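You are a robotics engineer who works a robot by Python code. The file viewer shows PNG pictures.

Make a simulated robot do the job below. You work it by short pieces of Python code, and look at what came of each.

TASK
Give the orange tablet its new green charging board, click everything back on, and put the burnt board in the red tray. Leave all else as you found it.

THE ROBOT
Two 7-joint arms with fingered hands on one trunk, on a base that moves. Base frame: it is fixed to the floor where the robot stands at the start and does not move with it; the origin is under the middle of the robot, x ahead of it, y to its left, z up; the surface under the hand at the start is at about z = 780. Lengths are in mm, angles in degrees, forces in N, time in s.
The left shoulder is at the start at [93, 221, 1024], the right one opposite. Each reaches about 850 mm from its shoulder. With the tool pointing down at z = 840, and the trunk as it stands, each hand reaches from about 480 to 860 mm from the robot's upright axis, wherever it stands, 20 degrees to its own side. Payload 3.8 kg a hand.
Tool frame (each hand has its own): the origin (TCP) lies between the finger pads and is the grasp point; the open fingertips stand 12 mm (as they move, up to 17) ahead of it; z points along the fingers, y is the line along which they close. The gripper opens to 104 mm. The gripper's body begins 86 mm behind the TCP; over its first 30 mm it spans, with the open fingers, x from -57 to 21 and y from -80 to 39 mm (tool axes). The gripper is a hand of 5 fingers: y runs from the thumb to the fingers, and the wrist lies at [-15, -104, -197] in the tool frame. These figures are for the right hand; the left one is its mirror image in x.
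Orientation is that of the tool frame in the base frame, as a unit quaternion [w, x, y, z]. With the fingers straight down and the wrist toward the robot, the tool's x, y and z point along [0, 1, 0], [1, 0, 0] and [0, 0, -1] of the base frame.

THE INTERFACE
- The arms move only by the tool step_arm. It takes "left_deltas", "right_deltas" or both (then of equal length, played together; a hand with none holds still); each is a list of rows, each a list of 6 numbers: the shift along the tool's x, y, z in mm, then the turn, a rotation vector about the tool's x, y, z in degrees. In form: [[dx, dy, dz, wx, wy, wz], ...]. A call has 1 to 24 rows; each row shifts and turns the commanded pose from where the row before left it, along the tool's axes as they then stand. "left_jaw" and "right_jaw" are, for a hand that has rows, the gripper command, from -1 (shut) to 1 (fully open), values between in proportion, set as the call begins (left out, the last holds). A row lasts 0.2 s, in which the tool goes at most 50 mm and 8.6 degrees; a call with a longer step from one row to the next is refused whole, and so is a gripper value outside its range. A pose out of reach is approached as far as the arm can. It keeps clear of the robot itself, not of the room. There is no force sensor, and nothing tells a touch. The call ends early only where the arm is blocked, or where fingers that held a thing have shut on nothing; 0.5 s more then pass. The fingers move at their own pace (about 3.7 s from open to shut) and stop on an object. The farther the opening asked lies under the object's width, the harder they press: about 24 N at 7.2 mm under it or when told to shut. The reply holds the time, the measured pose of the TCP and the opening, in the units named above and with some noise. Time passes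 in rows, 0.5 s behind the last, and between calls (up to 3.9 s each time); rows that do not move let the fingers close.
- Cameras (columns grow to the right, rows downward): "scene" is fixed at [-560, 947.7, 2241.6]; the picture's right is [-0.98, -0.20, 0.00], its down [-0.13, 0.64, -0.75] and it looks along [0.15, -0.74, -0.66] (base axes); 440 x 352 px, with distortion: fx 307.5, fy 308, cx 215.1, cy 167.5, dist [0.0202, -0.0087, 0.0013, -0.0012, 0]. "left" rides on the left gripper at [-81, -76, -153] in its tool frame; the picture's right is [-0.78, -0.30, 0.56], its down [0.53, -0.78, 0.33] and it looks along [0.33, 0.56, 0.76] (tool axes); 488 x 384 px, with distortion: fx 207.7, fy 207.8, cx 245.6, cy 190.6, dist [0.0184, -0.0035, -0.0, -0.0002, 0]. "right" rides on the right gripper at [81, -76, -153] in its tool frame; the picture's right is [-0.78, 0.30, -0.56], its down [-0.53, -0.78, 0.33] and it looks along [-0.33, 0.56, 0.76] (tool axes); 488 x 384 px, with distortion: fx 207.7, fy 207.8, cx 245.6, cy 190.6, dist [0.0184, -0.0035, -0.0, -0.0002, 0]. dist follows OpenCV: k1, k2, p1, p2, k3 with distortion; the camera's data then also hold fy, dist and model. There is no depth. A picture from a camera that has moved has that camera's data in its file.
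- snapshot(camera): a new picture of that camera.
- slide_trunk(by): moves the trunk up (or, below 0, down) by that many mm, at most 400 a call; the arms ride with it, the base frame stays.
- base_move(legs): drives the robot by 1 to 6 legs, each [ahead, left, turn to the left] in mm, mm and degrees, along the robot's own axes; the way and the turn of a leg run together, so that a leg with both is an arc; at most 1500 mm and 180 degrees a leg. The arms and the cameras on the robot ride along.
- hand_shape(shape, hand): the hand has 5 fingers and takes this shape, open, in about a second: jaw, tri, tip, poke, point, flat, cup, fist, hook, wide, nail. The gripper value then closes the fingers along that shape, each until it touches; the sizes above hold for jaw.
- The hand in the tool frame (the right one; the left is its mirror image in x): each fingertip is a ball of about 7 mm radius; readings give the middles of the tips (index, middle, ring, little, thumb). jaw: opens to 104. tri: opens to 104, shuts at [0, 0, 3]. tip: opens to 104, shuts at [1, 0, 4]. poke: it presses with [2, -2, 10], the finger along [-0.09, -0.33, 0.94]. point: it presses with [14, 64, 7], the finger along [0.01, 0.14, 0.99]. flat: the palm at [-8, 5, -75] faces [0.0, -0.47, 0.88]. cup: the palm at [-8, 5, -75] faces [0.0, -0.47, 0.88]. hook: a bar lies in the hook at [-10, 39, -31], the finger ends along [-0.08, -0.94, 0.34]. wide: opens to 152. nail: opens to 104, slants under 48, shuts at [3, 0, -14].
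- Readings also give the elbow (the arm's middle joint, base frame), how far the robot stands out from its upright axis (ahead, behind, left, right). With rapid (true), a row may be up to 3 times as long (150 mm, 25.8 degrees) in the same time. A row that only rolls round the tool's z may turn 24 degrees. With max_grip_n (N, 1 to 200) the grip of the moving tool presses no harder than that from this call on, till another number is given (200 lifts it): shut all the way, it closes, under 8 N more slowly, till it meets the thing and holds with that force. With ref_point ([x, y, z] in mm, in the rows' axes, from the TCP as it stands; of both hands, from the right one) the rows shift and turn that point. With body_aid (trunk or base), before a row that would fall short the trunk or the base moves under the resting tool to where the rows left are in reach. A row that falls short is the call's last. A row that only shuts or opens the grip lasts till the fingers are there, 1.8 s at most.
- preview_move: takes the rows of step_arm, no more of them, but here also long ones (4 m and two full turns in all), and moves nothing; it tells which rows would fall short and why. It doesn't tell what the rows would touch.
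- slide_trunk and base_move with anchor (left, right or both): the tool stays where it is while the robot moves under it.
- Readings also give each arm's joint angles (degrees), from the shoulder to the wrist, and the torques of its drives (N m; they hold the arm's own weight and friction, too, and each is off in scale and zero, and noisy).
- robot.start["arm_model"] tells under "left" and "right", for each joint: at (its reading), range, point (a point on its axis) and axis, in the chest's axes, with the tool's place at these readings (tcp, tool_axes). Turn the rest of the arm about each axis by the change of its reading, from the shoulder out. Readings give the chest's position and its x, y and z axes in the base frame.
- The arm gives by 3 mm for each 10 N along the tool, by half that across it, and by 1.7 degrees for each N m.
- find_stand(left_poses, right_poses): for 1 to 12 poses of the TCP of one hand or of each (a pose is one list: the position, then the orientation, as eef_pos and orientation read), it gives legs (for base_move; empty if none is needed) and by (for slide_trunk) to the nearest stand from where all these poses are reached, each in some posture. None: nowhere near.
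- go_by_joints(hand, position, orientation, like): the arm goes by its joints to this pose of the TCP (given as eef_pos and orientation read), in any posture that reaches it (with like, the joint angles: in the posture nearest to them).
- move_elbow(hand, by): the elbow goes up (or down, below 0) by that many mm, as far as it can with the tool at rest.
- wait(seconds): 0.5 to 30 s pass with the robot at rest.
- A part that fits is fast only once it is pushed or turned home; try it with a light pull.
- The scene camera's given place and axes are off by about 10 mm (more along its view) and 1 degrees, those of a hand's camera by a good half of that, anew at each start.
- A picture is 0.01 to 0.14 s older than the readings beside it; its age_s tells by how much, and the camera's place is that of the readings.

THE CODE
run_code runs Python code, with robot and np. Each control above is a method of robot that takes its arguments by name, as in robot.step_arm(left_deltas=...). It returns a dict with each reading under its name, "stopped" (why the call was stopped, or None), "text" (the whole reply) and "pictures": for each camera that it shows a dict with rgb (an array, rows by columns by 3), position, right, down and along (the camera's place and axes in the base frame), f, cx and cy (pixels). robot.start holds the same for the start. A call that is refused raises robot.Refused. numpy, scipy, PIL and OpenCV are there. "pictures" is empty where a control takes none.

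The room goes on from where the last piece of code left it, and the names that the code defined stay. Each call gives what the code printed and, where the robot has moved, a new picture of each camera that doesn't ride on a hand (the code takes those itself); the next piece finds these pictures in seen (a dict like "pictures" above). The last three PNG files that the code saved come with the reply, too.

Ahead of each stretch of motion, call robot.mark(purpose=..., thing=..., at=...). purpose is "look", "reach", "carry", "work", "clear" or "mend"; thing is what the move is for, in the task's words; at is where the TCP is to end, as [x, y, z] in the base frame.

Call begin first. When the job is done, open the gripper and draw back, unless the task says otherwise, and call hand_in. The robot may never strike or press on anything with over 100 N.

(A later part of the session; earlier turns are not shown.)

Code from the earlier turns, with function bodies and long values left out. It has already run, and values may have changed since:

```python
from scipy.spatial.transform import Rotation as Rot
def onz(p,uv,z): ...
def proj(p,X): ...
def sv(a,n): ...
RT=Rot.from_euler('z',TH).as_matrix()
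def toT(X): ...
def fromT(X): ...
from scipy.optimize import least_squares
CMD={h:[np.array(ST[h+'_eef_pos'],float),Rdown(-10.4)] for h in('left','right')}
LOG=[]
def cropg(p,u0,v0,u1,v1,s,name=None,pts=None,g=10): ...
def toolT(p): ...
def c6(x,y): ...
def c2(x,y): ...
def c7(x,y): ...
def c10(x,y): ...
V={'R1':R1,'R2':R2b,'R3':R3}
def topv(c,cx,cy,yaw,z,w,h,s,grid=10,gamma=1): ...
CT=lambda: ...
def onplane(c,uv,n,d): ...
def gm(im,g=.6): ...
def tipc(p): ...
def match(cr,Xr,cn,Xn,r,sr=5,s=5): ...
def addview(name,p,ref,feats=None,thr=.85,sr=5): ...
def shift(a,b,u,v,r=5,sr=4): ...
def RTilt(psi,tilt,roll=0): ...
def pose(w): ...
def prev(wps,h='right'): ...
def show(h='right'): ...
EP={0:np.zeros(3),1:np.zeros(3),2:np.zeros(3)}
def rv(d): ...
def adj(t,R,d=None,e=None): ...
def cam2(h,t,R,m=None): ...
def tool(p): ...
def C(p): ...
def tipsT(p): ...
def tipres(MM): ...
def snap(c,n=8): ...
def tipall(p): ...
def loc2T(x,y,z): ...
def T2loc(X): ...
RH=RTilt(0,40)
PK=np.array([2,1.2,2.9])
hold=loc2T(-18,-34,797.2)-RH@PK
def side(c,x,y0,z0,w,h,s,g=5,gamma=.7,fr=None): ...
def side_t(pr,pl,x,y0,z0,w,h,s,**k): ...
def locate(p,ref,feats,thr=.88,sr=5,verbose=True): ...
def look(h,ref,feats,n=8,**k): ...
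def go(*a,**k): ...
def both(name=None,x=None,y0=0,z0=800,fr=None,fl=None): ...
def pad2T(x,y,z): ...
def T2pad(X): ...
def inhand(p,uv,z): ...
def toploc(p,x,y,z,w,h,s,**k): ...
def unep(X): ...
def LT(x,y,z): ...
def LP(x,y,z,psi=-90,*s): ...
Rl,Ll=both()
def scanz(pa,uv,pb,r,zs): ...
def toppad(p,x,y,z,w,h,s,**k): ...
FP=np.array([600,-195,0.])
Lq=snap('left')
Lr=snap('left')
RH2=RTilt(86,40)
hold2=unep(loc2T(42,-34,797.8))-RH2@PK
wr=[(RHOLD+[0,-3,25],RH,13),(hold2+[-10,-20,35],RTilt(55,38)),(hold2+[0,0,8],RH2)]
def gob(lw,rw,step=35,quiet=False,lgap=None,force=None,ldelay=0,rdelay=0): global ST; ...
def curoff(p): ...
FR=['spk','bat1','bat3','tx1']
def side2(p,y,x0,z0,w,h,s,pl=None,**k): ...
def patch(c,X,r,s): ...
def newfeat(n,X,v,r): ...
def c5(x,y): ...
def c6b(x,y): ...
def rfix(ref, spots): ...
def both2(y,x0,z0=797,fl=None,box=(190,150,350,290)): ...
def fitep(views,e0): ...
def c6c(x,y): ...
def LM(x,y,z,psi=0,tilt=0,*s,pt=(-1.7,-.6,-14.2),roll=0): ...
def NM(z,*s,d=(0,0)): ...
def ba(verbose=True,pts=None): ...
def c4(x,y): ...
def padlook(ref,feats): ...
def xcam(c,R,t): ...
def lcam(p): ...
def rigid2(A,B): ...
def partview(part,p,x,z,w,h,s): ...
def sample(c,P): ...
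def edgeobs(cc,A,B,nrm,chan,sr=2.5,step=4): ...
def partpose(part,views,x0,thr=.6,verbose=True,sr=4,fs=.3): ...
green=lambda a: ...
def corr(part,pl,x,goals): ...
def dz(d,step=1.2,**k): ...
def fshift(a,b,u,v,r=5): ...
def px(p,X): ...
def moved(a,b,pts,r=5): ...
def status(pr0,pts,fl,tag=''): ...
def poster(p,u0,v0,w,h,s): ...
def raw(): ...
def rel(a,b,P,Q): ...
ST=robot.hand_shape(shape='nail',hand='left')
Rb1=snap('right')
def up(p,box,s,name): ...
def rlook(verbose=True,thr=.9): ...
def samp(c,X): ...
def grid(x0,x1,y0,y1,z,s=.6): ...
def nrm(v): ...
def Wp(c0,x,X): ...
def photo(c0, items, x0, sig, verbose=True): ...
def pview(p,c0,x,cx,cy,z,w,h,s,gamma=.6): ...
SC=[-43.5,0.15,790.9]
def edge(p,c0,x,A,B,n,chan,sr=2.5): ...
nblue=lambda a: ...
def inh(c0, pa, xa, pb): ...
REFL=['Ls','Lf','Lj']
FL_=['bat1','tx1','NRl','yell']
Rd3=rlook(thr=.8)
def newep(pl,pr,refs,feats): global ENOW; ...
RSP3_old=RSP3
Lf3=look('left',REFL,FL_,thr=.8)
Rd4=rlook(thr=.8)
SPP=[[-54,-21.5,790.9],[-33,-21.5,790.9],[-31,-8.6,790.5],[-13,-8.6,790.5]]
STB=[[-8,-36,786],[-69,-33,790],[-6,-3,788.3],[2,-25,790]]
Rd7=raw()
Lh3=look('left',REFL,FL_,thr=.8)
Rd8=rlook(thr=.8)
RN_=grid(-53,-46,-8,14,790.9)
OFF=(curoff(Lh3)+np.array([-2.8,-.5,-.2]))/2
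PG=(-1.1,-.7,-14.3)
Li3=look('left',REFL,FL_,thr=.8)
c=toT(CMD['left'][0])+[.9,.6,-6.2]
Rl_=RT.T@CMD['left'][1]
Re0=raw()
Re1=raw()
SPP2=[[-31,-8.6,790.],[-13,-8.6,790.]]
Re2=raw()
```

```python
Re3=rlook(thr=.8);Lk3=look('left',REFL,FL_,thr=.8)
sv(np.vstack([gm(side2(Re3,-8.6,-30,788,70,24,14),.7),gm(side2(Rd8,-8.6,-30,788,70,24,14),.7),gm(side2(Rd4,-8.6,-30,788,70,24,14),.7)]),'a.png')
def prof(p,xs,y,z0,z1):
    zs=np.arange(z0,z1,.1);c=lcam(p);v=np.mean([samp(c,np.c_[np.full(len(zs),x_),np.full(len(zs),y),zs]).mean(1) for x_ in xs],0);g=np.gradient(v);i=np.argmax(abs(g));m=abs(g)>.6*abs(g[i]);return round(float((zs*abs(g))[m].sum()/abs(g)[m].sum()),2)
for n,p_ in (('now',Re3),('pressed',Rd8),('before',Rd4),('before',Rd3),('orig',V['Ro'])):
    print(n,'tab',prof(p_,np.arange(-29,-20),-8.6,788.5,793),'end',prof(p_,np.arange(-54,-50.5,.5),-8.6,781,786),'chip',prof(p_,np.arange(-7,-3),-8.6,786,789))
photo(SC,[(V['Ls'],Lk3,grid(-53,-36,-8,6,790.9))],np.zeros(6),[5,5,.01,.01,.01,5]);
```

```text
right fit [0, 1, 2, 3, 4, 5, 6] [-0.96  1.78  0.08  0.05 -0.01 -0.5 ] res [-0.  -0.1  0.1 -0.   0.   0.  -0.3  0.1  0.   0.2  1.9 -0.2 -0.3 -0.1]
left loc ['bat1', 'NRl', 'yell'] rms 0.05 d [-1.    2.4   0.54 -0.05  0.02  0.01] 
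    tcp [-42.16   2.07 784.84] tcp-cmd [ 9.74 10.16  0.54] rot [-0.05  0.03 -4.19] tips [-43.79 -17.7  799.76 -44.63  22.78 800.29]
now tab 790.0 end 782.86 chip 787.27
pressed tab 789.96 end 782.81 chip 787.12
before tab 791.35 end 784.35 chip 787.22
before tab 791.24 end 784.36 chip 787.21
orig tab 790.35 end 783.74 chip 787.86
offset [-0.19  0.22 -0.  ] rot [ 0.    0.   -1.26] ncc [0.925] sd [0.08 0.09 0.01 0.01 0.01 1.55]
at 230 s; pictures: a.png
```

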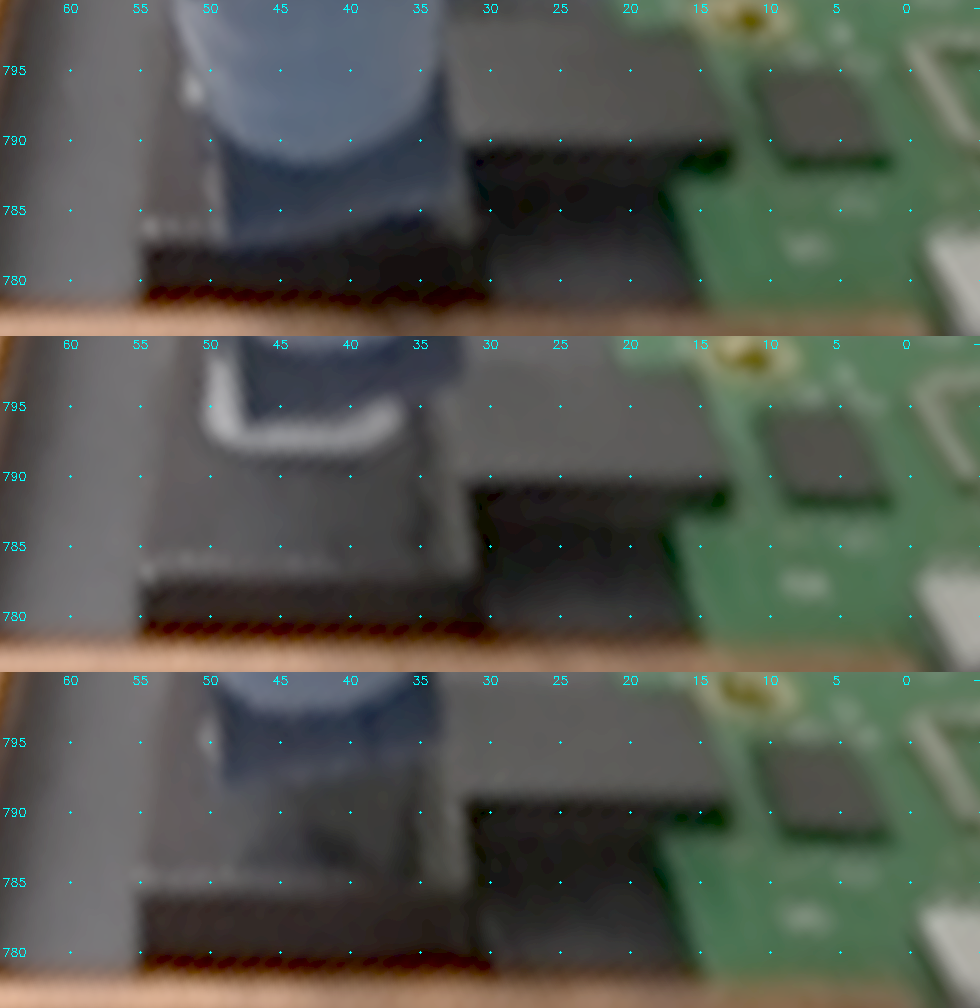

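```python
e3=newep(Lk3,None,REFL,FL_)
X=np.array([x_ for x_,_ in RSP3_old]);s=least_squares(lambda e:(proj(cam2('right',*adj(*toolT(Re3),Rb1['d'],e)),X)-proj(C(Re3),X)).ravel(),EP[7]);print(s.x)
EP[8]=(e3+s.x)/2;ENOW=8;print(EP[8])
print(wr,hold,hold2,PK,RH2,sep='\n')
print([(round(l[3]['time'],1),toT(l[1]),l[3]['right_joint angles'],l[3]['right_joint torques'],toT(np.array(l[3]['right_eef_pos']))) for l in LOG if l[0]=='right'][-8:])
H1=lambda x,y,z:unep(loc2T(x,y,z))-RH@PK-np.array([-1,-.6,-1.5])
p0=toT(CMD['right'][0]);Rm_=Rot.from_matrix([RH2,RH]).mean().as_matrix()
rw=[(p0+[0,-6,10],RH2),((p0+H1(-18,-33.8,805))/2+[0,-14,16],Rm_),(H1(-18,-33.8,804),RH)]
prev(rw,'right')
c=toT(CMD['left'][0]);Rl_=RT.T@CMD['left'][1]
lw=[(c+[0,0,8],Rl_,8),(c+[-8,25,28],-94,25),(np.r_[FP[:2],808]+[8,-25,0],-94),(np.r_[FP[:2],790],-94,15)]
prev(lw,'left')
sv(np.hstack([gm(cropg(Lq,190,160,300,290,5),.75),gm(cropg(Lr,190,160,300,290,5),.75)]),'a.png')
sv(np.hstack([gm(cropg(Ll,190,160,300,290,5),.75),gm(cropg(V['Lk'],190,160,300,290,5),.75)]),'b.png')
up(Rl,(0,0,488,384),2,'c.png')
```

```text
epoch [10.21  6.24 -4.21] res [-0.   0.1 -0.1 -0.2  0.   0.1]
[ 9.54  5.62 -4.82]
[ 9.87  5.93 -4.52]
[(array([ 736.89, -542.36,  820.  ]), array([[ 0.  ,  0.77,  0.64],
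       [ 1.  ,  0.  ,  0.  ],
       [ 0.  ,  0.64, -0.77]]), 13), (array([ 793.11, -565.05,  834.25]), array([[-0.82,  0.45,  0.35],
       [ 0.57,  0.65,  0.5 ],
       [ 0.  ,  0.62, -0.79]])), (array([ 803.11, -545.05,  807.25]), array([[-1.  ,  0.05,  0.04],
       [ 0.07,  0.76,  0.64],
       [ 0.  ,  0.64, -0.77]]))]
[ 736.89 -539.66  798.65]
[ 803.11 -545.05  799.25]
[2.  1.2 2.9]
[[-1.    0.05  0.04]
 [ 0.07  0.76  0.64]
 [ 0.    0.64 -0.77]]
[(16.1, array([ 802.8, -504.7,  785.5]), [-53.8, 123.9, 44.0, 52.7, 156.0, -74.5, -96.5], [11.19, 3.05, 4.27, -3.17, 0.37, -0.22, -0.04], array([ 803.43, -505.3 ,  786.1 ])), (17.9, array([ 802.6, -504.7,  788. ]), [-53.4, 123.8, 44.0, 53.0, 155.8, -74.6, -96.3], [13.29, 3.17, 4.97, -3.72, 0.54, -0.07, 0.02], array([ 803.47, -504.1 ,  788.4 ])), (18.8, array([ 802.6, -504.7,  783.2]), [-53.9, 123.8, 44.1, 52.9, 155.9, -74.3, -96.6], [13.06, 3.29, 4.28, -3.24, 0.39, 0.01, 0.08], array([ 801.86, -504.66,  784.7 ])), (20.5, array([ 802.6, -504.7,  783.2]), [-53.9, 123.8, 44.1, 52.9, 155.9, -74.3, -96.6], [12.44, 2.82, 4.51, -3.29, 0.43, 0.05, -0.04], array([ 801.66, -504.96,  784.9 ])), (22.2, array([ 802.6, -504.7,  793. ]), [-52.8, 123.5, 44.0, 53.4, 155.3, -74.8, -95.9], [15.1, 2.84, 5.53, -3.97, 0.74, -0.15, 0.15], array([ 802.29, -504.91,  790.7 ])), (23.3, array([ 802.6, -504.7,  784.3]), [-54.2, 123.8, 44.4, 52.5, 155.9, -74.5, -96.8], [11.37, 3.03, 4.15, -3.33, 0.39, -0.24, 0.04], array([ 803.58, -505.14,  785.6 ])), (24.8, array([ 802.6, -504.7,  784.3]), [-54.0, 123.8, 44.3, 52.8, 155.7, -74.3, -96.5], [11.96, 2.33, 3.7, -4.03, 0.1, -0.01, -0.11], array([ 803.79, -504.07,  784.3 ])), (28.4, array([ 725., -545.,  850.]), [-12.9, 34.3, 40.0, 131.7, 33.4, -39.5, 15.5], [2.01, 6.52, 4.5, 5.51, -0.06, 0.82, -0.06], array([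 725.75, -545.38,  849.6 ]))]
every row is in reach
every row is in reach
at 230 s; pictures: scene, a.png, b.png, c.png
```

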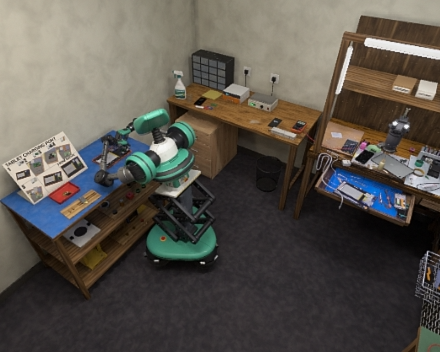

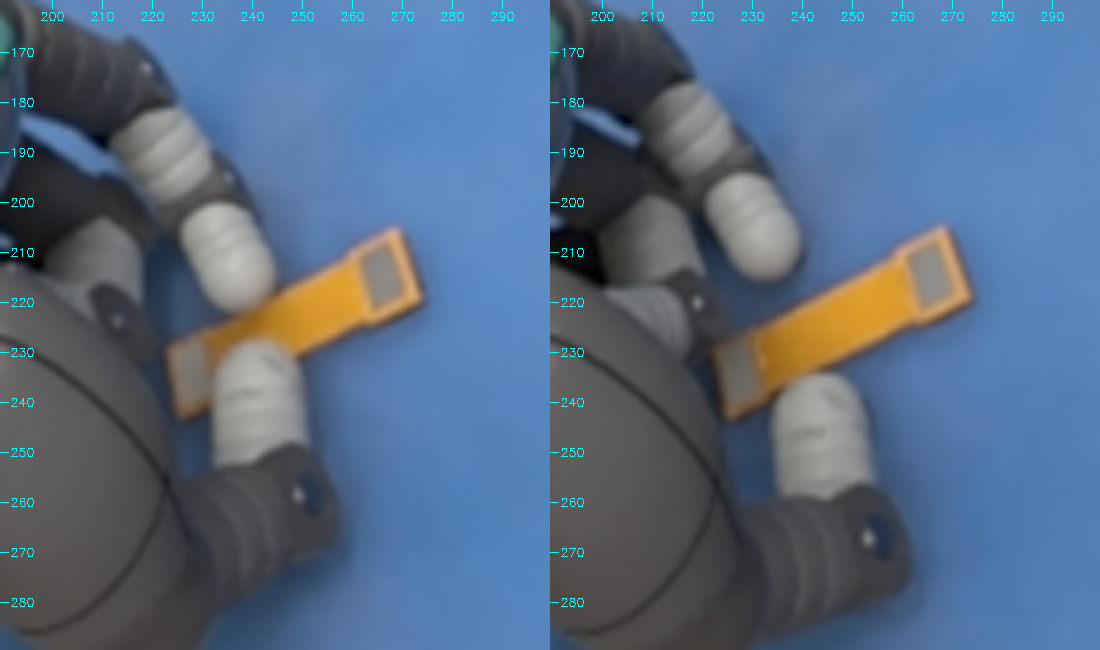

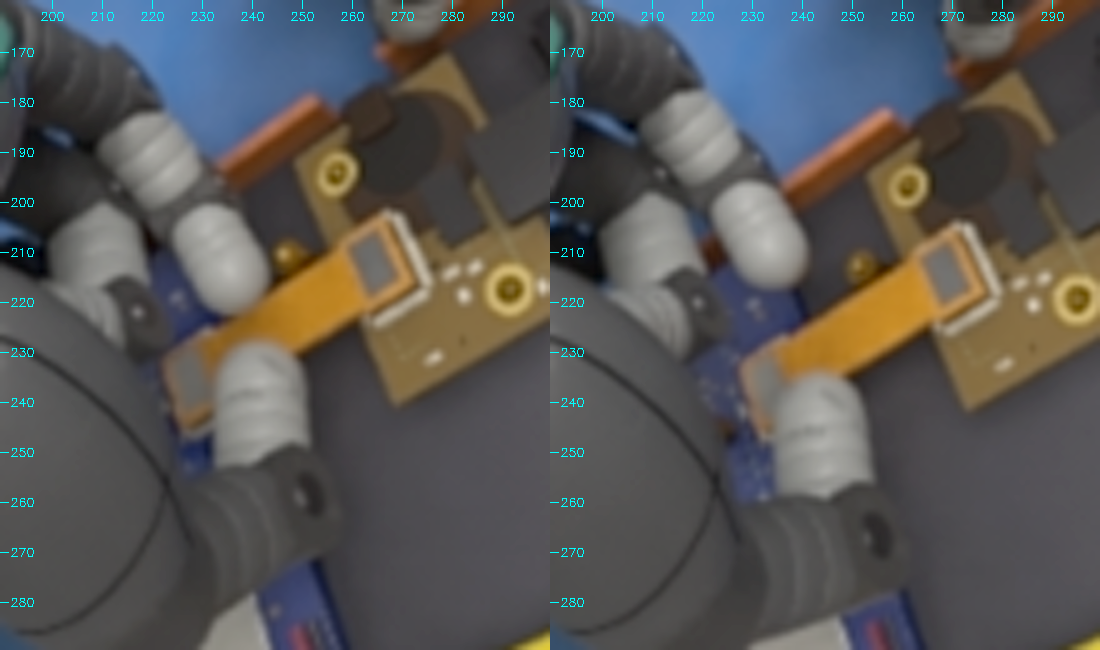

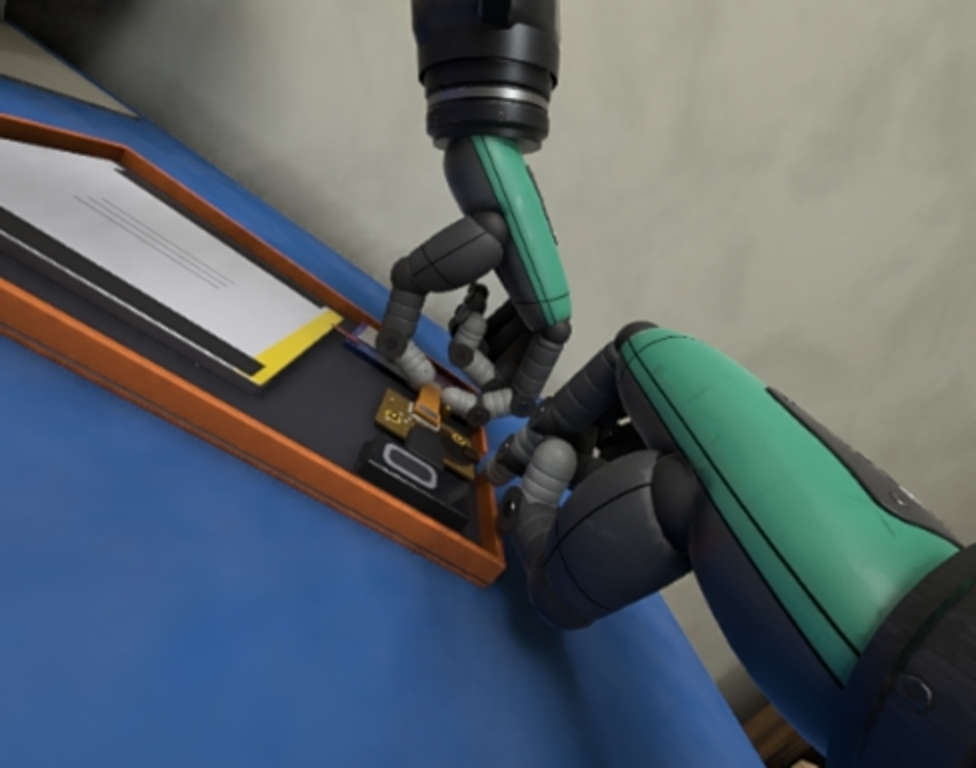

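```python
robot.mark(purpose='reach',thing='flex cable',at=list(fromT(np.r_[FP[:2],776])))
lw[-1]=(np.r_[FP[:2],786],-95,12)
gob(lw,rw,lgap=21,rdelay=3)
print([l for l in ST['text'].split('\n') if not l.startswith(('time','left_','right_','trunk','robot x','stands','chest'))])
Ll3=snap('left');Re4=look('right',['Rj'],FR,thr=.8);print(FR)
up(Re4,(0,100,400,340),2,'c.png')
sv(np.hstack([gm(cropg(Ll3,190,160,300,290,5),.75),gm(cropg(Lr,190,160,300,290,5),.75)]),'a.png')
sv(np.hstack([toploc(V['Lj'],31,2,791.4,40,64,10,gamma=.8),toploc(V['Lk'],31,2,791.4,40,64,10,gamma=.8),toploc(V['Rj'],31,2,791.4,40,64,10,gamma=.8)]),'b.png')
```

```text
{'left': 15, 'right': 16}
t 234.2 left pos [ 600.74 -194.19  786.3 ] cmd [ 600. -195.  786.] rot err [-0.08  0.14 -0.09] gap 20.0 tips [-2.6, 18.6, -13.5] [-1.9, -18.7, -14.8]
   q [47.8, 77.5, -32.1, 113.1, 113.8, -78.5, -68.3] tau [8.61, 7.23, 7.83, 1.44, 0.66, 0.31, -0.06]
t 234.2 right pos [ 730.49 -547.42  807.2 ] cmd [ 731.15 -547.05  806.95] rot err [ 0.01 -0.23  0.24] gap 0.0 tips [1.8, 0.2, 2.6] [6.0, -3.9, -40.7]
   q [15.9, 10.8, -28.3, 130.3, -31.3, -57.5, 34.9] tau [6.44, -1.44, 0.57, 7.36, -0.41, 0.71, 0.06]
["left joints allow a turn about the tool's z of: [130.0, -80.0]", "right joints allow a turn about the tool's z of: [20.0, -310.0]"]
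right loc ['spk', 'bat1', 'bat3', 'tx1'] rms 0.04 d [0.64 1.52 0.42 0.05 0.02 0.26] 
    tcp [-19.8  -34.04 807.62] tcp-cmd [6.73 9.48 0.67] rot [ 0.03  0.04 -4.58] tips [-17.95 -32.26 805.75 -48.86 -27.75 836.31]
['spk', 'bat1', 'bat3', 'tx1']
at 234 s; pictures: scene, c.png, a.png, b.png
```

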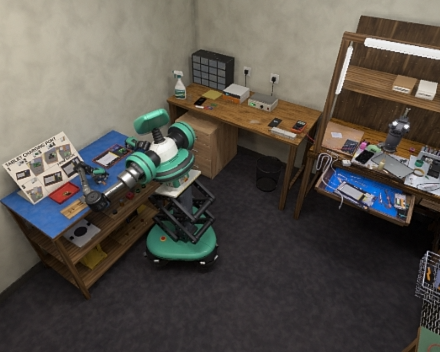

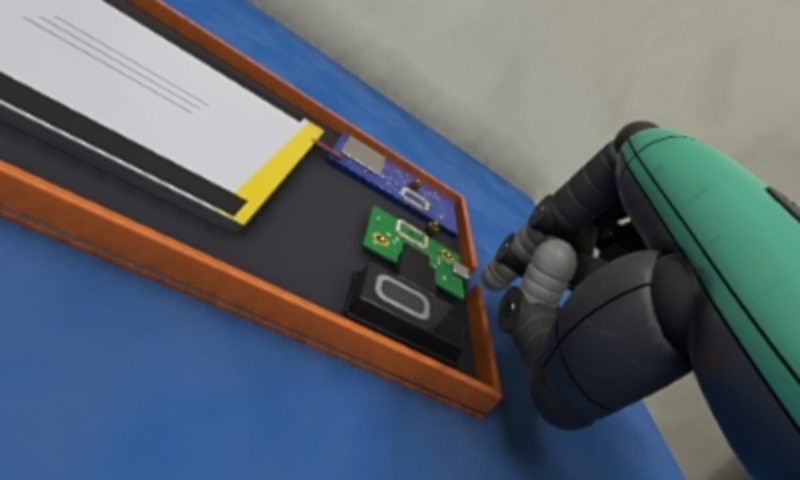

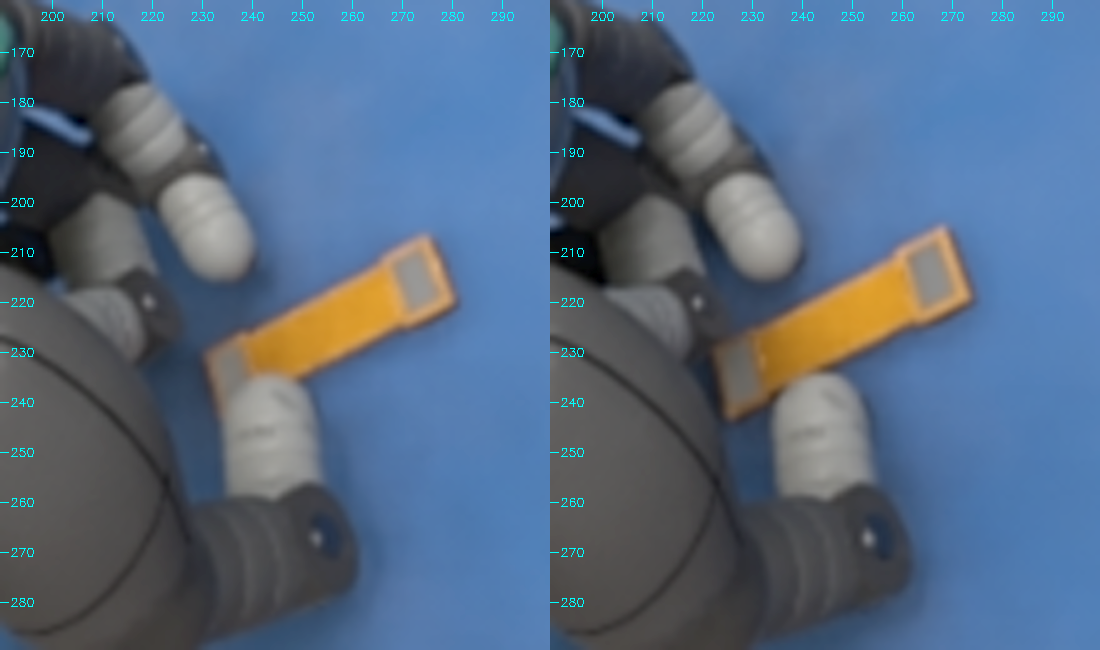

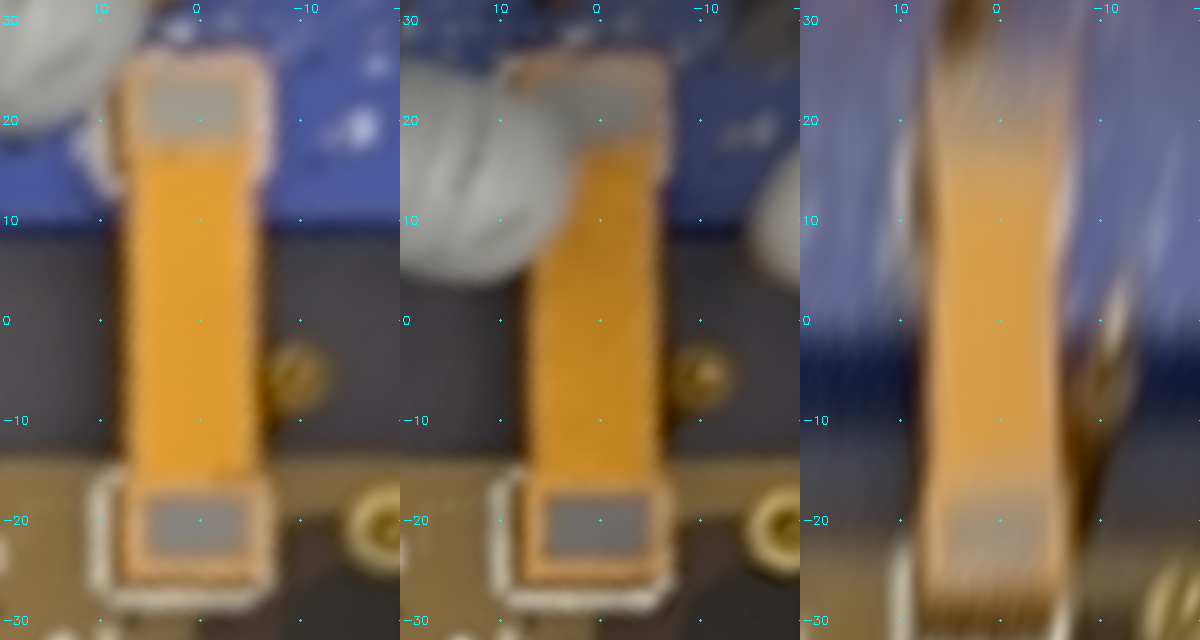

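```python
org=lambda v:np.clip((v[:,0]-v[:,2])/(v.sum(1)+30),0,.22)
def nrm2(v): v=v-v.mean();return v/np.linalg.norm(v)
def photo2(c0,items,x0,sig,verbose=True):
    # items: (template values, picture, points, channel)
    c0=np.array(c0,float);x0=np.array(x0,float);it=[(nrm2(t),lcam(b),X,ch) for t,b,X,ch in items]
    f=lambda x:np.concatenate([(nrm2(ch(samp(c,Wp(c0,x,X))))-t)*25 for t,c,X,ch in it]+[(x-x0)/sig])
    s=least_squares(f,x0,jac=lambda x:np.stack([(f(x+e)-f(x-e))/.1 for e in np.eye(6)*.05],1));x=s.x
    if verbose: print('offset',x[:3],'rot',x[3:],'ncc',[round(float(nrm2(ch(samp(c,Wp(c0,x,X))))@t),3) for t,c,X,ch in it],'sd',np.sqrt(np.diag(np.linalg.inv(s.jac.T@s.jac))))
    return x
from scipy.special import erf
box=lambda X,cx,cy,a,b,s=.6:(erf((X[:,0]-cx+a)/s/1.414)-erf((X[:,0]-cx-a)/s/1.414))*(erf((X[:,1]-cy+b)/s/1.414)-erf((X[:,1]-cy-b)/s/1.414))/4
FC=np.array([30.85,2.05,791.5])
G1=grid(5.6,14.2,-4.5,8.6,791.5,.45);G2=grid(47.5,56.1,-4.5,8.6,791.5,.45);G2h=grid(47.5,56.1,-4.5,1,791.5,.45);GR=grid(17,29,-7,11,791.3,.6)
T1=-box(G1,9.9,2.05,3.2,5.2);T2_=-box(G2,51.8,2.05,3.2,5.2);T2h=-box(G2h,51.8,2.05,3.2,5.2);TRb=box(GR,30,2.05,50,6.3)
def flexguess(p,uv1,uv2,z):
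    a,b=T2loc(onz(C(p),uv1,z)[0]),T2loc(onz(C(p),uv2,z)[0]);print(a,b,np.linalg.norm(a-b));return np.r_[(a+b)/2-FC,0,0,np.degrees(np.arctan2(*(b-a)[[1,0]]))]
PL_=[5,5,.01,.01,.01,10]
photo2(FC,[(T1,V['Lj'],G1,org),(T2_,V['Lj'],G2,org)],np.zeros(6),PL_)
photo2(FC,[(T1,V['Lk'],G1,org),(T2h,V['Lk'],G2h,org)],np.zeros(6),PL_)
photo2(FC,[(T1,Ll,G1,org),(T2_,Ll,G2,org)],np.zeros(6),PL_);print('Ll tips',T2loc(tipsT(Ll)).ravel(),T2loc(tool(Ll)[0]))
x=photo2(FC,[(T1,Lr,G1,org),(T2_,Lr,G2,org)],flexguess(Lr,(266,214.5),(227.5,234.5),784),PL_);print(FC+x[:3],T2loc(tipsT(Lr)).ravel())
x=photo2(FC,[(T1,Lq,G1,org),(T2_,Lq,G2,org)],flexguess(Lq,(266,214.5),(227.5,234.5),784),PL_);print(FC+x[:3],T2loc(tipsT(Lq)).ravel())
xF=photo2(FC,[(T1,Ll3,G1,org),(T2h,Ll3,G2h,org)],flexguess(Ll3,(273,215.5),(236,234),784),PL_);print(FC+xF[:3],T2loc(tipsT(Ll3)).ravel())
inpart=lambda c0,x,P:(np.array(P)-c0-x[:3])@rv(x[3:])+c0
print('tips in part frame',inpart(FC,xF,T2loc(tipsT(Ll3))))
sv(np.hstack([pview(Ll3,FC,xF,31,2,791.4,40,64,10,.8),pview(Lq,FC,x,31,2,791.4,40,64,10,.8)]),'a.png')
```

```text
offset [ 0.38  0.68 -0.  ] rot [ 0.   -0.    1.37] ncc [0.885, 0.636] sd [0.05 0.08 0.01 0.01 0.01 0.22]
offset [0.58 0.88 0.  ] rot [ 0.   -0.    2.13] ncc [0.881, 0.733] sd [0.05 0.12 0.01 0.01 0.01 0.31]
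offset [ 0.45  0.42 -0.  ] rot [ 0.   -0.    0.62] ncc [0.887, 0.706] sd [0.05 0.07 0.01 0.01 0.01 0.19]
Ll tips [ 35.28  -8.78 795.07  36.26  12.82 796.88] [ 38.35   1.21 782.18]
[-210.78  302.93  784.  ] [-168.67  299.38  784.  ] 42.26678394459881
offset [-220.33  299.07   -7.5 ] rot [ 0.   -0.   -5.42] ncc [0.833, 0.789] sd [0.05 0.07 0.01 0.01 0.01 0.19]
[-189.48  301.12  784.  ] [-183.04  281.01  787.67 -183.6   317.42  788.92]
[-209.09  300.09  784.  ] [-166.25  296.48  784.  ] 42.997445301002635
offset [-218.77  296.59   -7.5 ] rot [ 0.   -0.   -5.43] ncc [0.779, 0.661] sd [0.05 0.06 0.01 0.01 0.01 0.18]
[-187.92  298.64  784.  ] [-186.05  286.7   789.54 -183.07  308.8   792.25]
[-176.91  324.3   784.  ] [-135.55  316.62  784.  ] 42.07297764732633
offset [-186.51  319.33   -7.5 ] rot [ 0.   -0.   -8.58] ncc [0.82, 0.677] sd [0.05 0.12 0.01 0.01 0.01 0.33]
[-155.66  321.38  784.  ] [-151.39  300.59  799.82 -147.17  337.66  801.07]
tips in part frame [[ 38.17 -17.87 807.32]
 [ 36.82  19.42 808.57]]
at 234 s; pictures: a.png
```

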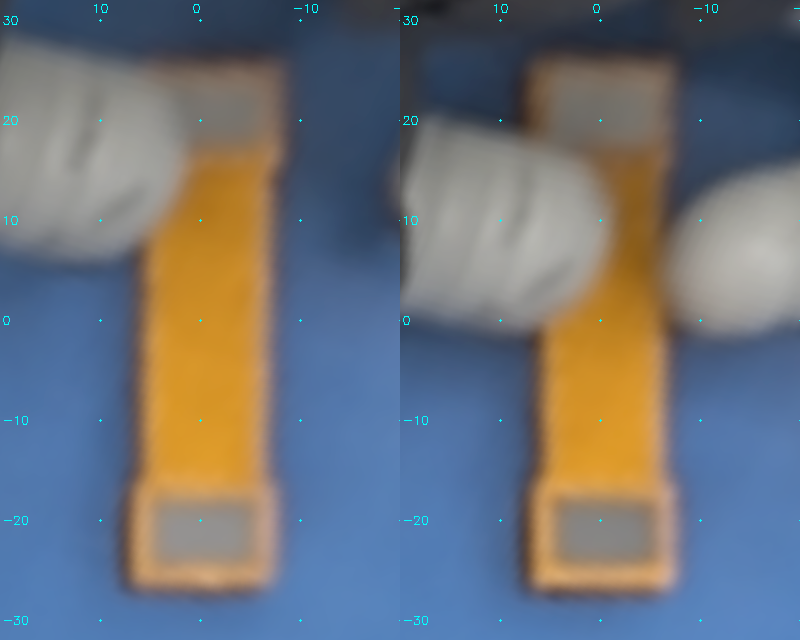

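```python
xF=photo2(FC,[(T1,Ll3,G1,org),(box(grid(18,36,-7,11,791.3),30,2.05,50,6.3),Ll3,grid(18,36,-7,11,791.3),org)],xF,PL_)
print(inpart(FC,xF,T2loc(tipsT(Ll3))))
off=toolT(Ll3)[0]-toT(CMD['left'][0]);print(off)
Rg_=RTilt(-96,4);PF_=np.array([-4,-.8,-13.8])
m=unep(loc2T(*Wp(FC,xF,[36.5,2.05,791.5])));m[2]=789.0
tg=m-Rg_@PF_-off*.7;print(tg)
RHOLD=toT(CMD['right'][0])+[0,-1.3,-13.5]
gob([(tg+[0,0,5],Rg_,3),(tg,Rg_,2)],[(RHOLD+[0,0,6],RH,4),(RHOLD,RH,2)])
Lm3=snap('left');Re5=look('right',['Rj'],FR,thr=.8)
xF2=photo2(FC,[(T1,Lm3,G1,org),(T2_,Lm3,G2,org)],xF,PL_);print(inpart(FC,xF2,T2loc(tipsT(Lm3))))
sv(np.hstack([gm(cropg(Lm3,190,160,300,290,5),.75),gm(cropg(Re5,170,170,280,300,5),.75)]),'a.png')
```

```text
offset [-186.78  319.     -7.5 ] rot [ 0.   -0.   -9.61] ncc [0.829, 0.991] sd [0.06 0.07 0.01 0.01 0.01 0.31]
[[ 38.74 -17.37 807.32]
 [ 36.71  19.89 808.57]]
[0.74 0.81 0.3 ]
[ 600.67 -195.68  775.08]
{'left': 5, 'right': 5}
t 236.3 left pos [ 602.43 -195.65  775.  ] cmd [ 600.67 -195.68  775.08] rot err [ 0.08 -0.08  0.24] gap 20.0 tips [-2.6, 18.6, -13.5] [-1.9, -18.7, -14.8]
   q [45.7, 76.6, -32.2, 110.2, 117.0, -77.8, -73.3] tau [8.88, 7.54, 7.85, 1.59, 0.69, 0.29, -0.05]
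t 236.3 right pos [ 729.91 -548.1   797.9 ] cmd [ 731.15 -548.35  793.45] rot err [-0.55 -0.28  0.19] gap 0.0 tips [2.0, 2.8, 3.4] [6.0, -3.9, -40.7]
   q [15.4, 12.9, -29.1, 129.5, -32.7, -56.3, 38.3] tau [1.86, 0.23, -0.16, 2.41, 0.34, -0.57, -0.22]
right loc ['spk', 'bat1', 'bat3', 'tx1'] rms 0.04 d [-0.01  1.25  0.36 -0.    0.06  0.23] 
    tcp [-21.04 -34.97 798.26] tcp-cmd [5.42 9.94 4.81] rot [-0.12 -0.48 -4.61] tips [-16.69 -33.01 797.48 -50.37 -28.61 826.67]
offset [-186.1   318.86   -7.5 ] rot [  0.    -0.   -10.09] ncc [0.8, 0.631] sd [0.05 0.08 0.01 0.01 0.01 0.22]
[[ 39.68 -17.46 797.24]
 [ 38.21  19.82 795.99]]
at 236 s; pictures: scene, a.png
```

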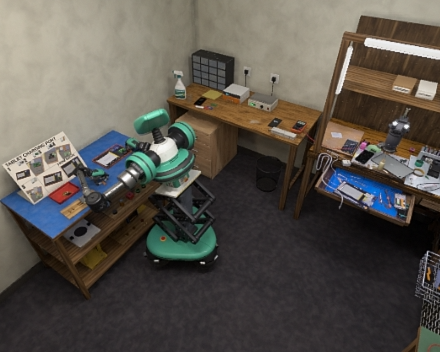

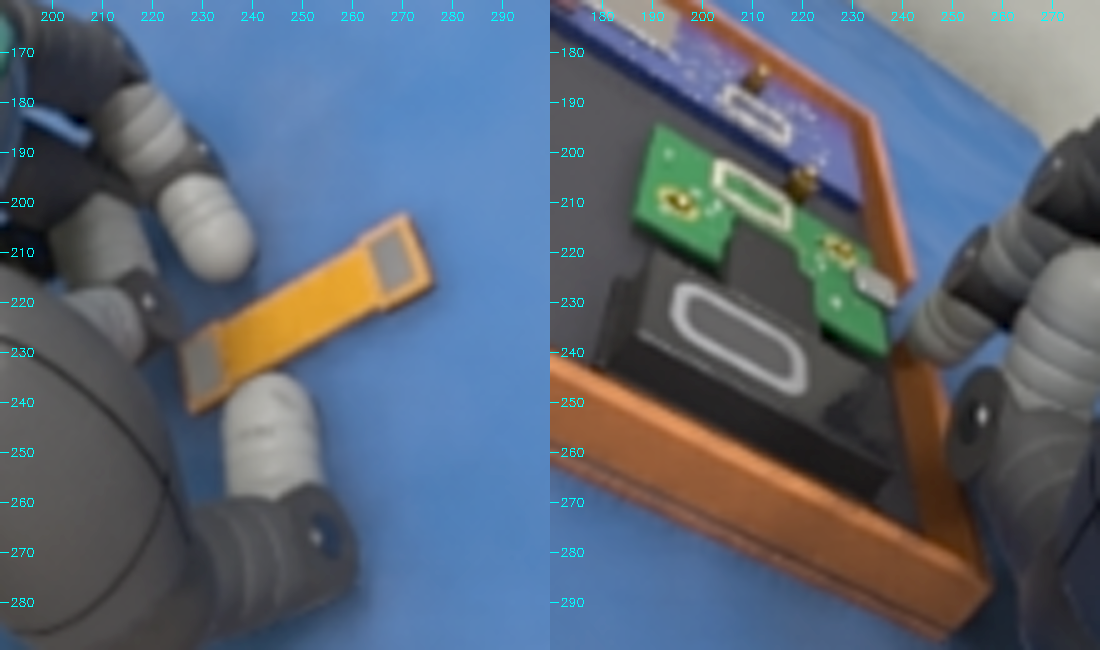

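```python
dz(0,gap=0,force=8,hold=2)
Ln3=snap('left');xF3=photo2(FC,[(T1,Ln3,G1,org),(T2_,Ln3,G2,org)],xF2,PL_);print(inpart(FC,xF3,T2loc(tipsT(Ln3))))
if 3<ST['left_finger_gap']<10:
    robot.mark(purpose='carry',thing='flex cable',at=list(fromT(LT(39,1,783))))
    dz(20,step=7)
Lo3=snap('left');xF4=photo2(FC,[(T1,Lo3,G1,org),(T2_,Lo3,G2,org)],inh(FC,Ln3,xF3,Lo3),PL_);print(inpart(FC,xF4,T2loc(tipsT(Lo3))))
sv(np.hstack([gm(cropg(Ln3,200,170,290,270,6),.75),gm(cropg(Lo3,200,170,290,270,6),.75)]),'a.png')
```

```text
t 237.9 left pos [ 602.43 -195.65  775.1 ] cmd [ 600.67 -195.68  775.08] rot err [ 0.19 -0.11  0.24] gap 5.8 tips [-2.5, 8.8, -13.3] [-2.4, -13.0, -14.5]
   q [45.7, 76.7, -32.2, 110.2, 117.0, -77.8, -73.3] tau [8.41, 8.17, 8.08, 1.63, 0.72, 0.28, -0.04]
offset [-186.32  319.65   -7.5 ] rot [ 0.   -0.   -3.01] ncc [0.766, 0.481] sd [0.05 0.07 0.01 0.01 0.01 0.2 ]
[[ 38.21  -9.47 796.46]
 [ 39.73  12.31 796.21]]
t 239.0 left pos [ 600.92 -198.55  795.5 ] cmd [ 600.67 -195.68  795.08] rot err [ 0.19 -0.11  0.24] gap 5.8 tips [-2.5, 8.8, -13.3] [-2.4, -13.0, -14.5]
   q [47.4, 77.0, -30.9, 110.9, 118.1, -79.7, -71.3] tau [9.04, 7.24, 8.22, 1.14, 0.79, 0.24, -0.12]
offset [-188.05  316.72   12.89] rot [ 0.    0.   -1.12] ncc [0.708, 0.404] sd [0.05 0.07 0.01 0.01 0.01 0.19]
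[[ 38.01  -9.66 796.47]
 [ 40.26  12.06 796.21]]
at 239 s; pictures: scene, a.png
```

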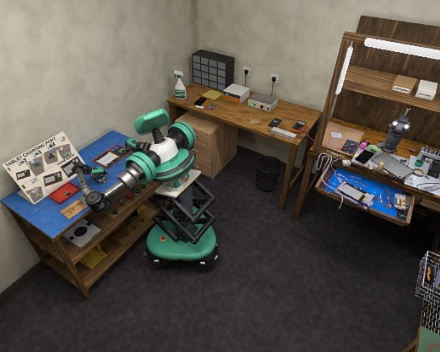

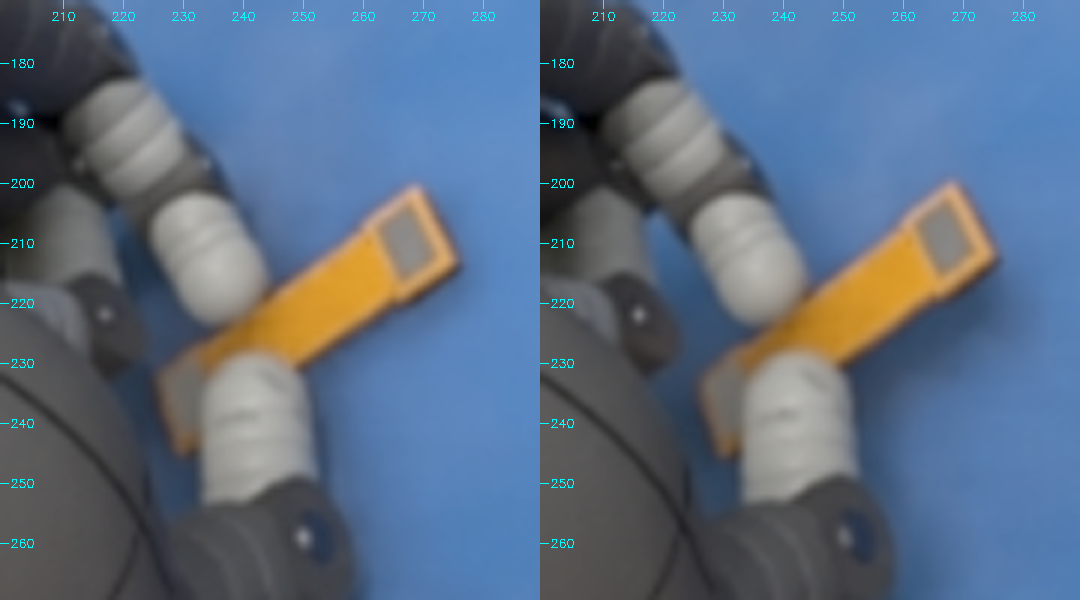

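```python
def flexT(X): return np.clip(box(X,9.9,2.05,5,7.5)+box(X,51.8,2.05,5,7.5)+box(X,30.85,2.05,15.95,6.2),0,1)-box(X,9.9,2.05,3.3,5.3)-box(X,51.8,2.05,3.3,5.3)
GA=grid(18,33,-7,11,791.4,.6);GB=np.vstack([grid(52,59,-4,8,791.5,.5),grid(47,52,-8,0,791.5,.5)])
FIT=lambda p:[(flexT(G1),p,G1,org),(flexT(GA),p,GA,org),(flexT(GB),p,GB,org)]
xfh=photo2(FC,FIT(Lo3),xF4,PL_);print(inpart(FC,xfh,T2loc(tipsT(Lo3))))
photo2(FC,FIT(Ll),np.zeros(6),PL_);photo2(FC,FIT(V['Lj']),np.zeros(6),PL_)
FLX={'c':FC}
w=corr(FLX,Lo3,xfh,[(-150,255,26,0,0,0,30),(-20,34,26,0,0,0,35),(1,0,9,0,0,0,12)])
prev(w,'left')
go(w,'left')
FL_=['bat1','tx1','NRl','yell','spk']
Lp3=look('left',REFL,FL_,thr=.8);Re6=look('right',['Rj'],FR,thr=.8)
x=inh(FC,Lo3,xfh,Lp3);print(x)
x=photo2(FC,FIT(Lp3),x,PL_)
sv(np.hstack([gm(cropg(Lp3,200,170,300,270,6),.75),gm(cropg(Re6,175,155,250,230,8),.75)]),'a.png')
sv(np.hstack([pview(Lo3,FC,xfh,31,2,791.4,40,64,10,.8),pview(Lp3,FC,x,31,2,791.4,40,64,10,.8),pview(Re6,FC,x,31,2,791.4,40,64,10,.8)]),'b.png')
```

```text
offset [-188.14  316.86   12.89] rot [ 0.    0.01 -0.66] ncc [0.685, 0.963, 0.695] sd [0.05 0.05 0.01 0.01 0.01 0.18]
[[ 38.01  -9.86 796.47]
 [ 40.43  11.84 796.22]]
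offset [0.32 0.7  0.  ] rot [-0.   -0.    1.07] ncc [0.871, 0.484, 0.772] sd [0.04 0.05 0.01 0.01 0.01 0.19]
offset [ 0.19  0.97 -0.  ] rot [-0.    0.    1.66] ncc [0.87, 0.427, 0.711] sd [0.05 0.03 0.01 0.01 0.01 0.18]
every row is in reach
t 242.4 left pos [ 794.85 -511.24  791.5 ] cmd [ 792.7  -510.71  791.19] rot err [0.11 0.01 0.17] gap 5.1 tips [-4.2, 8.3, -12.7] [-2.4, -13.0, -14.5]
   q [85.9, 6.9, -54.0, 52.8, 88.1, -80.2, -60.0] tau [17.95, -1.68, 5.7, 4.56, 0.57, 0.53, -0.1]
left loc ['bat1', 'tx1', 'yell', 'spk'] rms 0.15 d [-0.76  1.28  0.55  0.03  0.07  0.26] 
    tcp [ 43.48   1.33 792.05] tcp-cmd [10.77  4.01  0.86] rot [ 0.15  0.04 -4.43] tips [ 38.56  -5.63 805.28  42.51  15.45 805.64]
right loc ['spk', 'bat1', 'bat3', 'tx1'] rms 0.05 d [-0.62  0.27  0.43 -0.08  0.09  0.35] 
    tcp [-20.44 -35.23 798.83] tcp-cmd [6.01 9.63 5.38] rot [-0.05 -0.51 -4.61] tips [-18.4  -33.45 796.48 -49.77 -28.9  827.24]
[ 2.13  3.55  9.43 -0.05 -0.03  0.33]
offset [2.53 3.62 9.43] rot [-0.05 -0.03 -1.89] ncc [0.854, 0.482, 0.589] sd [0.05 0.03 0.01 0.01 0.01 0.16]
at 242 s; pictures: scene, a.png, b.png
```

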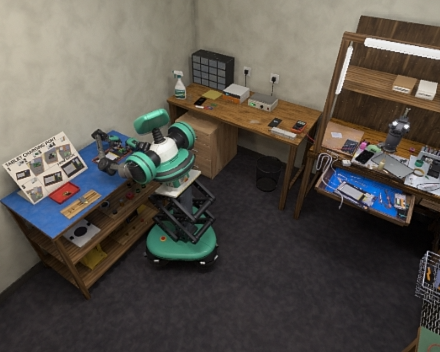

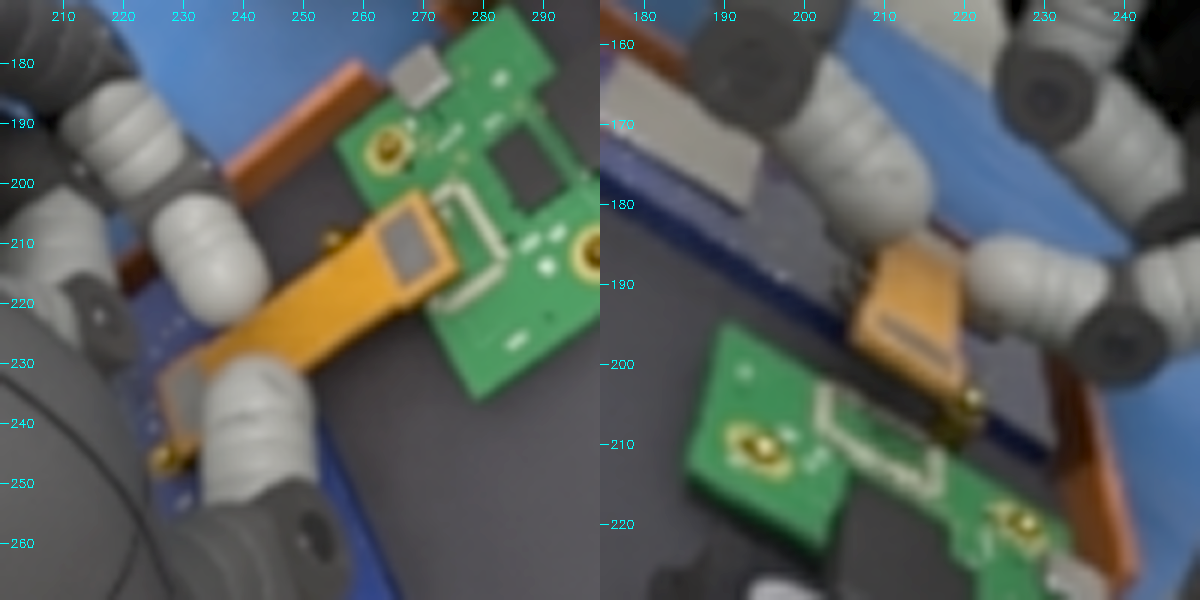

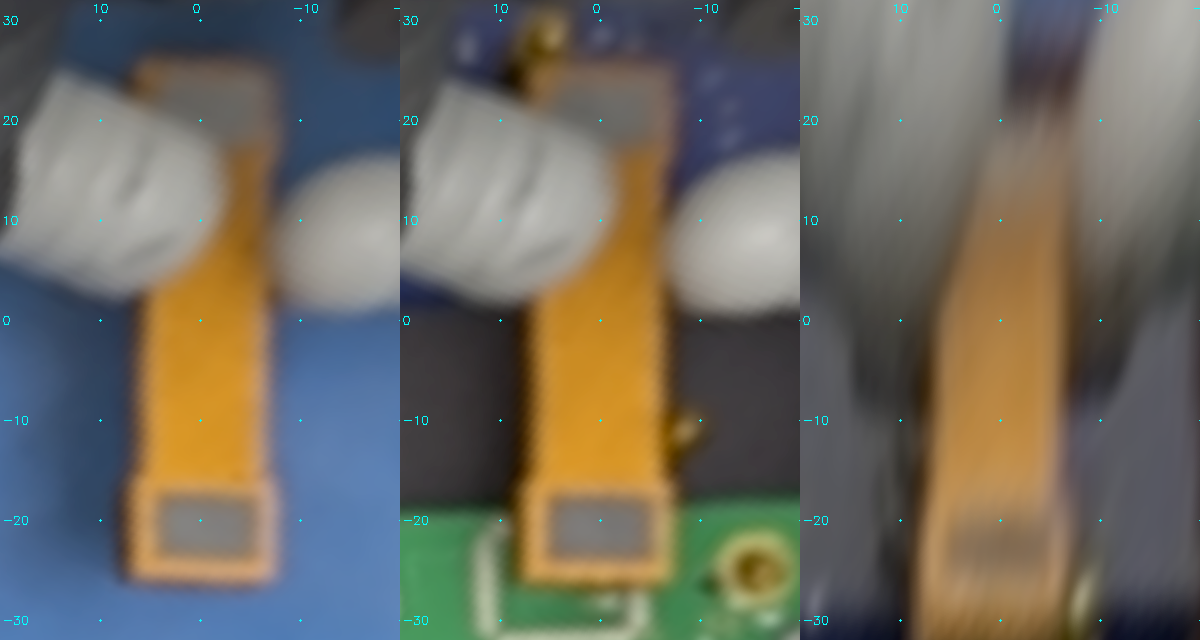

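```python
newfeat('nt3',loc2T(10.5,-33.5,789.5),'Lk',4.5);newfeat('bl3',loc2T(51,-14,787),'Lj',6)
FL2=['bat1','tx1','yell','spk','nt3','bl3','NRl'];REFL=['Ls','Lf','Lj','Lk']
locate(Lp3,REFL,FL2,thr=.8)
org2=lambda v:np.clip(v[:,0]-v[:,2],0,70)
FIT=lambda p:[(flexT(G1),p,G1,org2),(flexT(GA),p,GA,lambda v:np.clip(v[:,0]-v[:,2],0,None)),(flexT(GB),p,GB,org2)]
Ll_=dict(Ll);locate(Ll_,REFL,FL2,thr=.8,verbose=False)
for p_ in (Ll_,V['Lj']): photo2(FC,FIT(p_),np.zeros(6),PL_)
x=photo2(FC,FIT(Lp3),inh(FC,Lo3,xfh,Lp3),PL_)
GRr=grid(5.5,28,-8,12,791.5,.6);rch=lambda v:np.clip(v[:,0]-v[:,2],0,None)
RIT=lambda p:[(rch(samp(lcam(V['Rj']),G1)),p,G1,rch),(flexT(grid(17,28,-5.5,11,791.4)),p,grid(17,28,-5.5,11,791.4),rch)]
photo2(FC,FIT(V['Lj'])+RIT(V['Rj']),np.zeros(6),[5,5,3,.01,.01,10])
x6=photo2(FC,FIT(Lp3)+RIT(Re6),x,[5,5,3,.01,.01,10])
x7=photo2(FC,FIT(Lp3)+RIT(Re6),x,[5,5,3,3,3,10])
# socket of the new board against the old one
SK=np.vstack([grid(1.5,6,-8,12,788.3,.5),grid(6,12,7,12.5,788.3,.5)]);wh=lambda v:v[:,0]
for ref in (V['Lm'],V['Ly']): photo2([9.9,2.1,788.3],[(samp(lcam(ref),SK)[:,2],Lp3,SK,wh)],np.zeros(6),[5,5,.01,.01,.01,.01])
sv(np.hstack([toploc(Lp3,31,2,788.3,40,80,10,gamma=.8),toploc(V['Lm'],31,2,788.3,40,80,10,gamma=.8),toploc(V['Ly'],31,2,788.3,40,80,10,gamma=.8)]),'b.png')
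sv(np.vstack([side(C(Re6),5+x6[0],3,797,50,26,16),side(C(Rl),5,3,797,50,26,16)]),'a.png')
```

```text
left loc ['bat1', 'tx1', 'yell', 'spk', 'nt3'] rms 0.15 d [-0.83  1.24  0.35  0.12  0.14  0.22] 
    tcp [ 43.41   1.3  791.85] tcp-cmd [10.69  3.98  0.66] rot [ 0.23  0.1  -4.47] tips [ 38.5   -5.69 805.07  42.46  15.39 805.46]
offset [ 0.4   1.03 -0.  ] rot [0.   0.   1.84] ncc [0.9, 0.911, 0.758] sd [0.05 0.06 0.01 0.01 0.01 0.19]
offset [ 0.08  0.84 -0.  ] rot [0.   0.   1.72] ncc [0.82, 0.958, 0.722] sd [0.05 0.06 0.01 0.01 0.01 0.18]
offset [2.33 3.69 9.24] rot [ 0.03  0.04 -1.71] ncc [0.826, 0.958, 0.598] sd [0.05 0.06 0.01 0.01 0.01 0.17]
offset [ 0.13  0.79 -0.08] rot [0.   0.   1.86] ncc [0.822, 0.958, 0.721, 0.998, 0.939] sd [0.06 0.05 0.05 0.01 0.01 0.15]
offset [2.57 3.52 8.77] rot [ 0.04  0.04 -2.18] ncc [0.826, 0.955, 0.608, 0.678, 0.95] sd [0.06 0.05 0.05 0.01 0.01 0.15]
offset [2.87 2.99 8.42] rot [ 8.29  0.54 -3.06] ncc [0.872, 0.936, 0.696, 0.785, 0.924] sd [0.06 0.06 0.09 0.58 0.21 0.18]
offset [-0.02  0.12  0.  ] rot [-0.  0. -0.] ncc [0.934] sd [0.04 0.07 0.01 0.01 0.01 0.01]
offset [ 0.13  0.45 -0.  ] rot [-0.  0.  0.] ncc [0.952] sd [0.04 0.06 0.01 0.01 0.01 0.01]
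at 242 s; pictures: b.png, a.png
```

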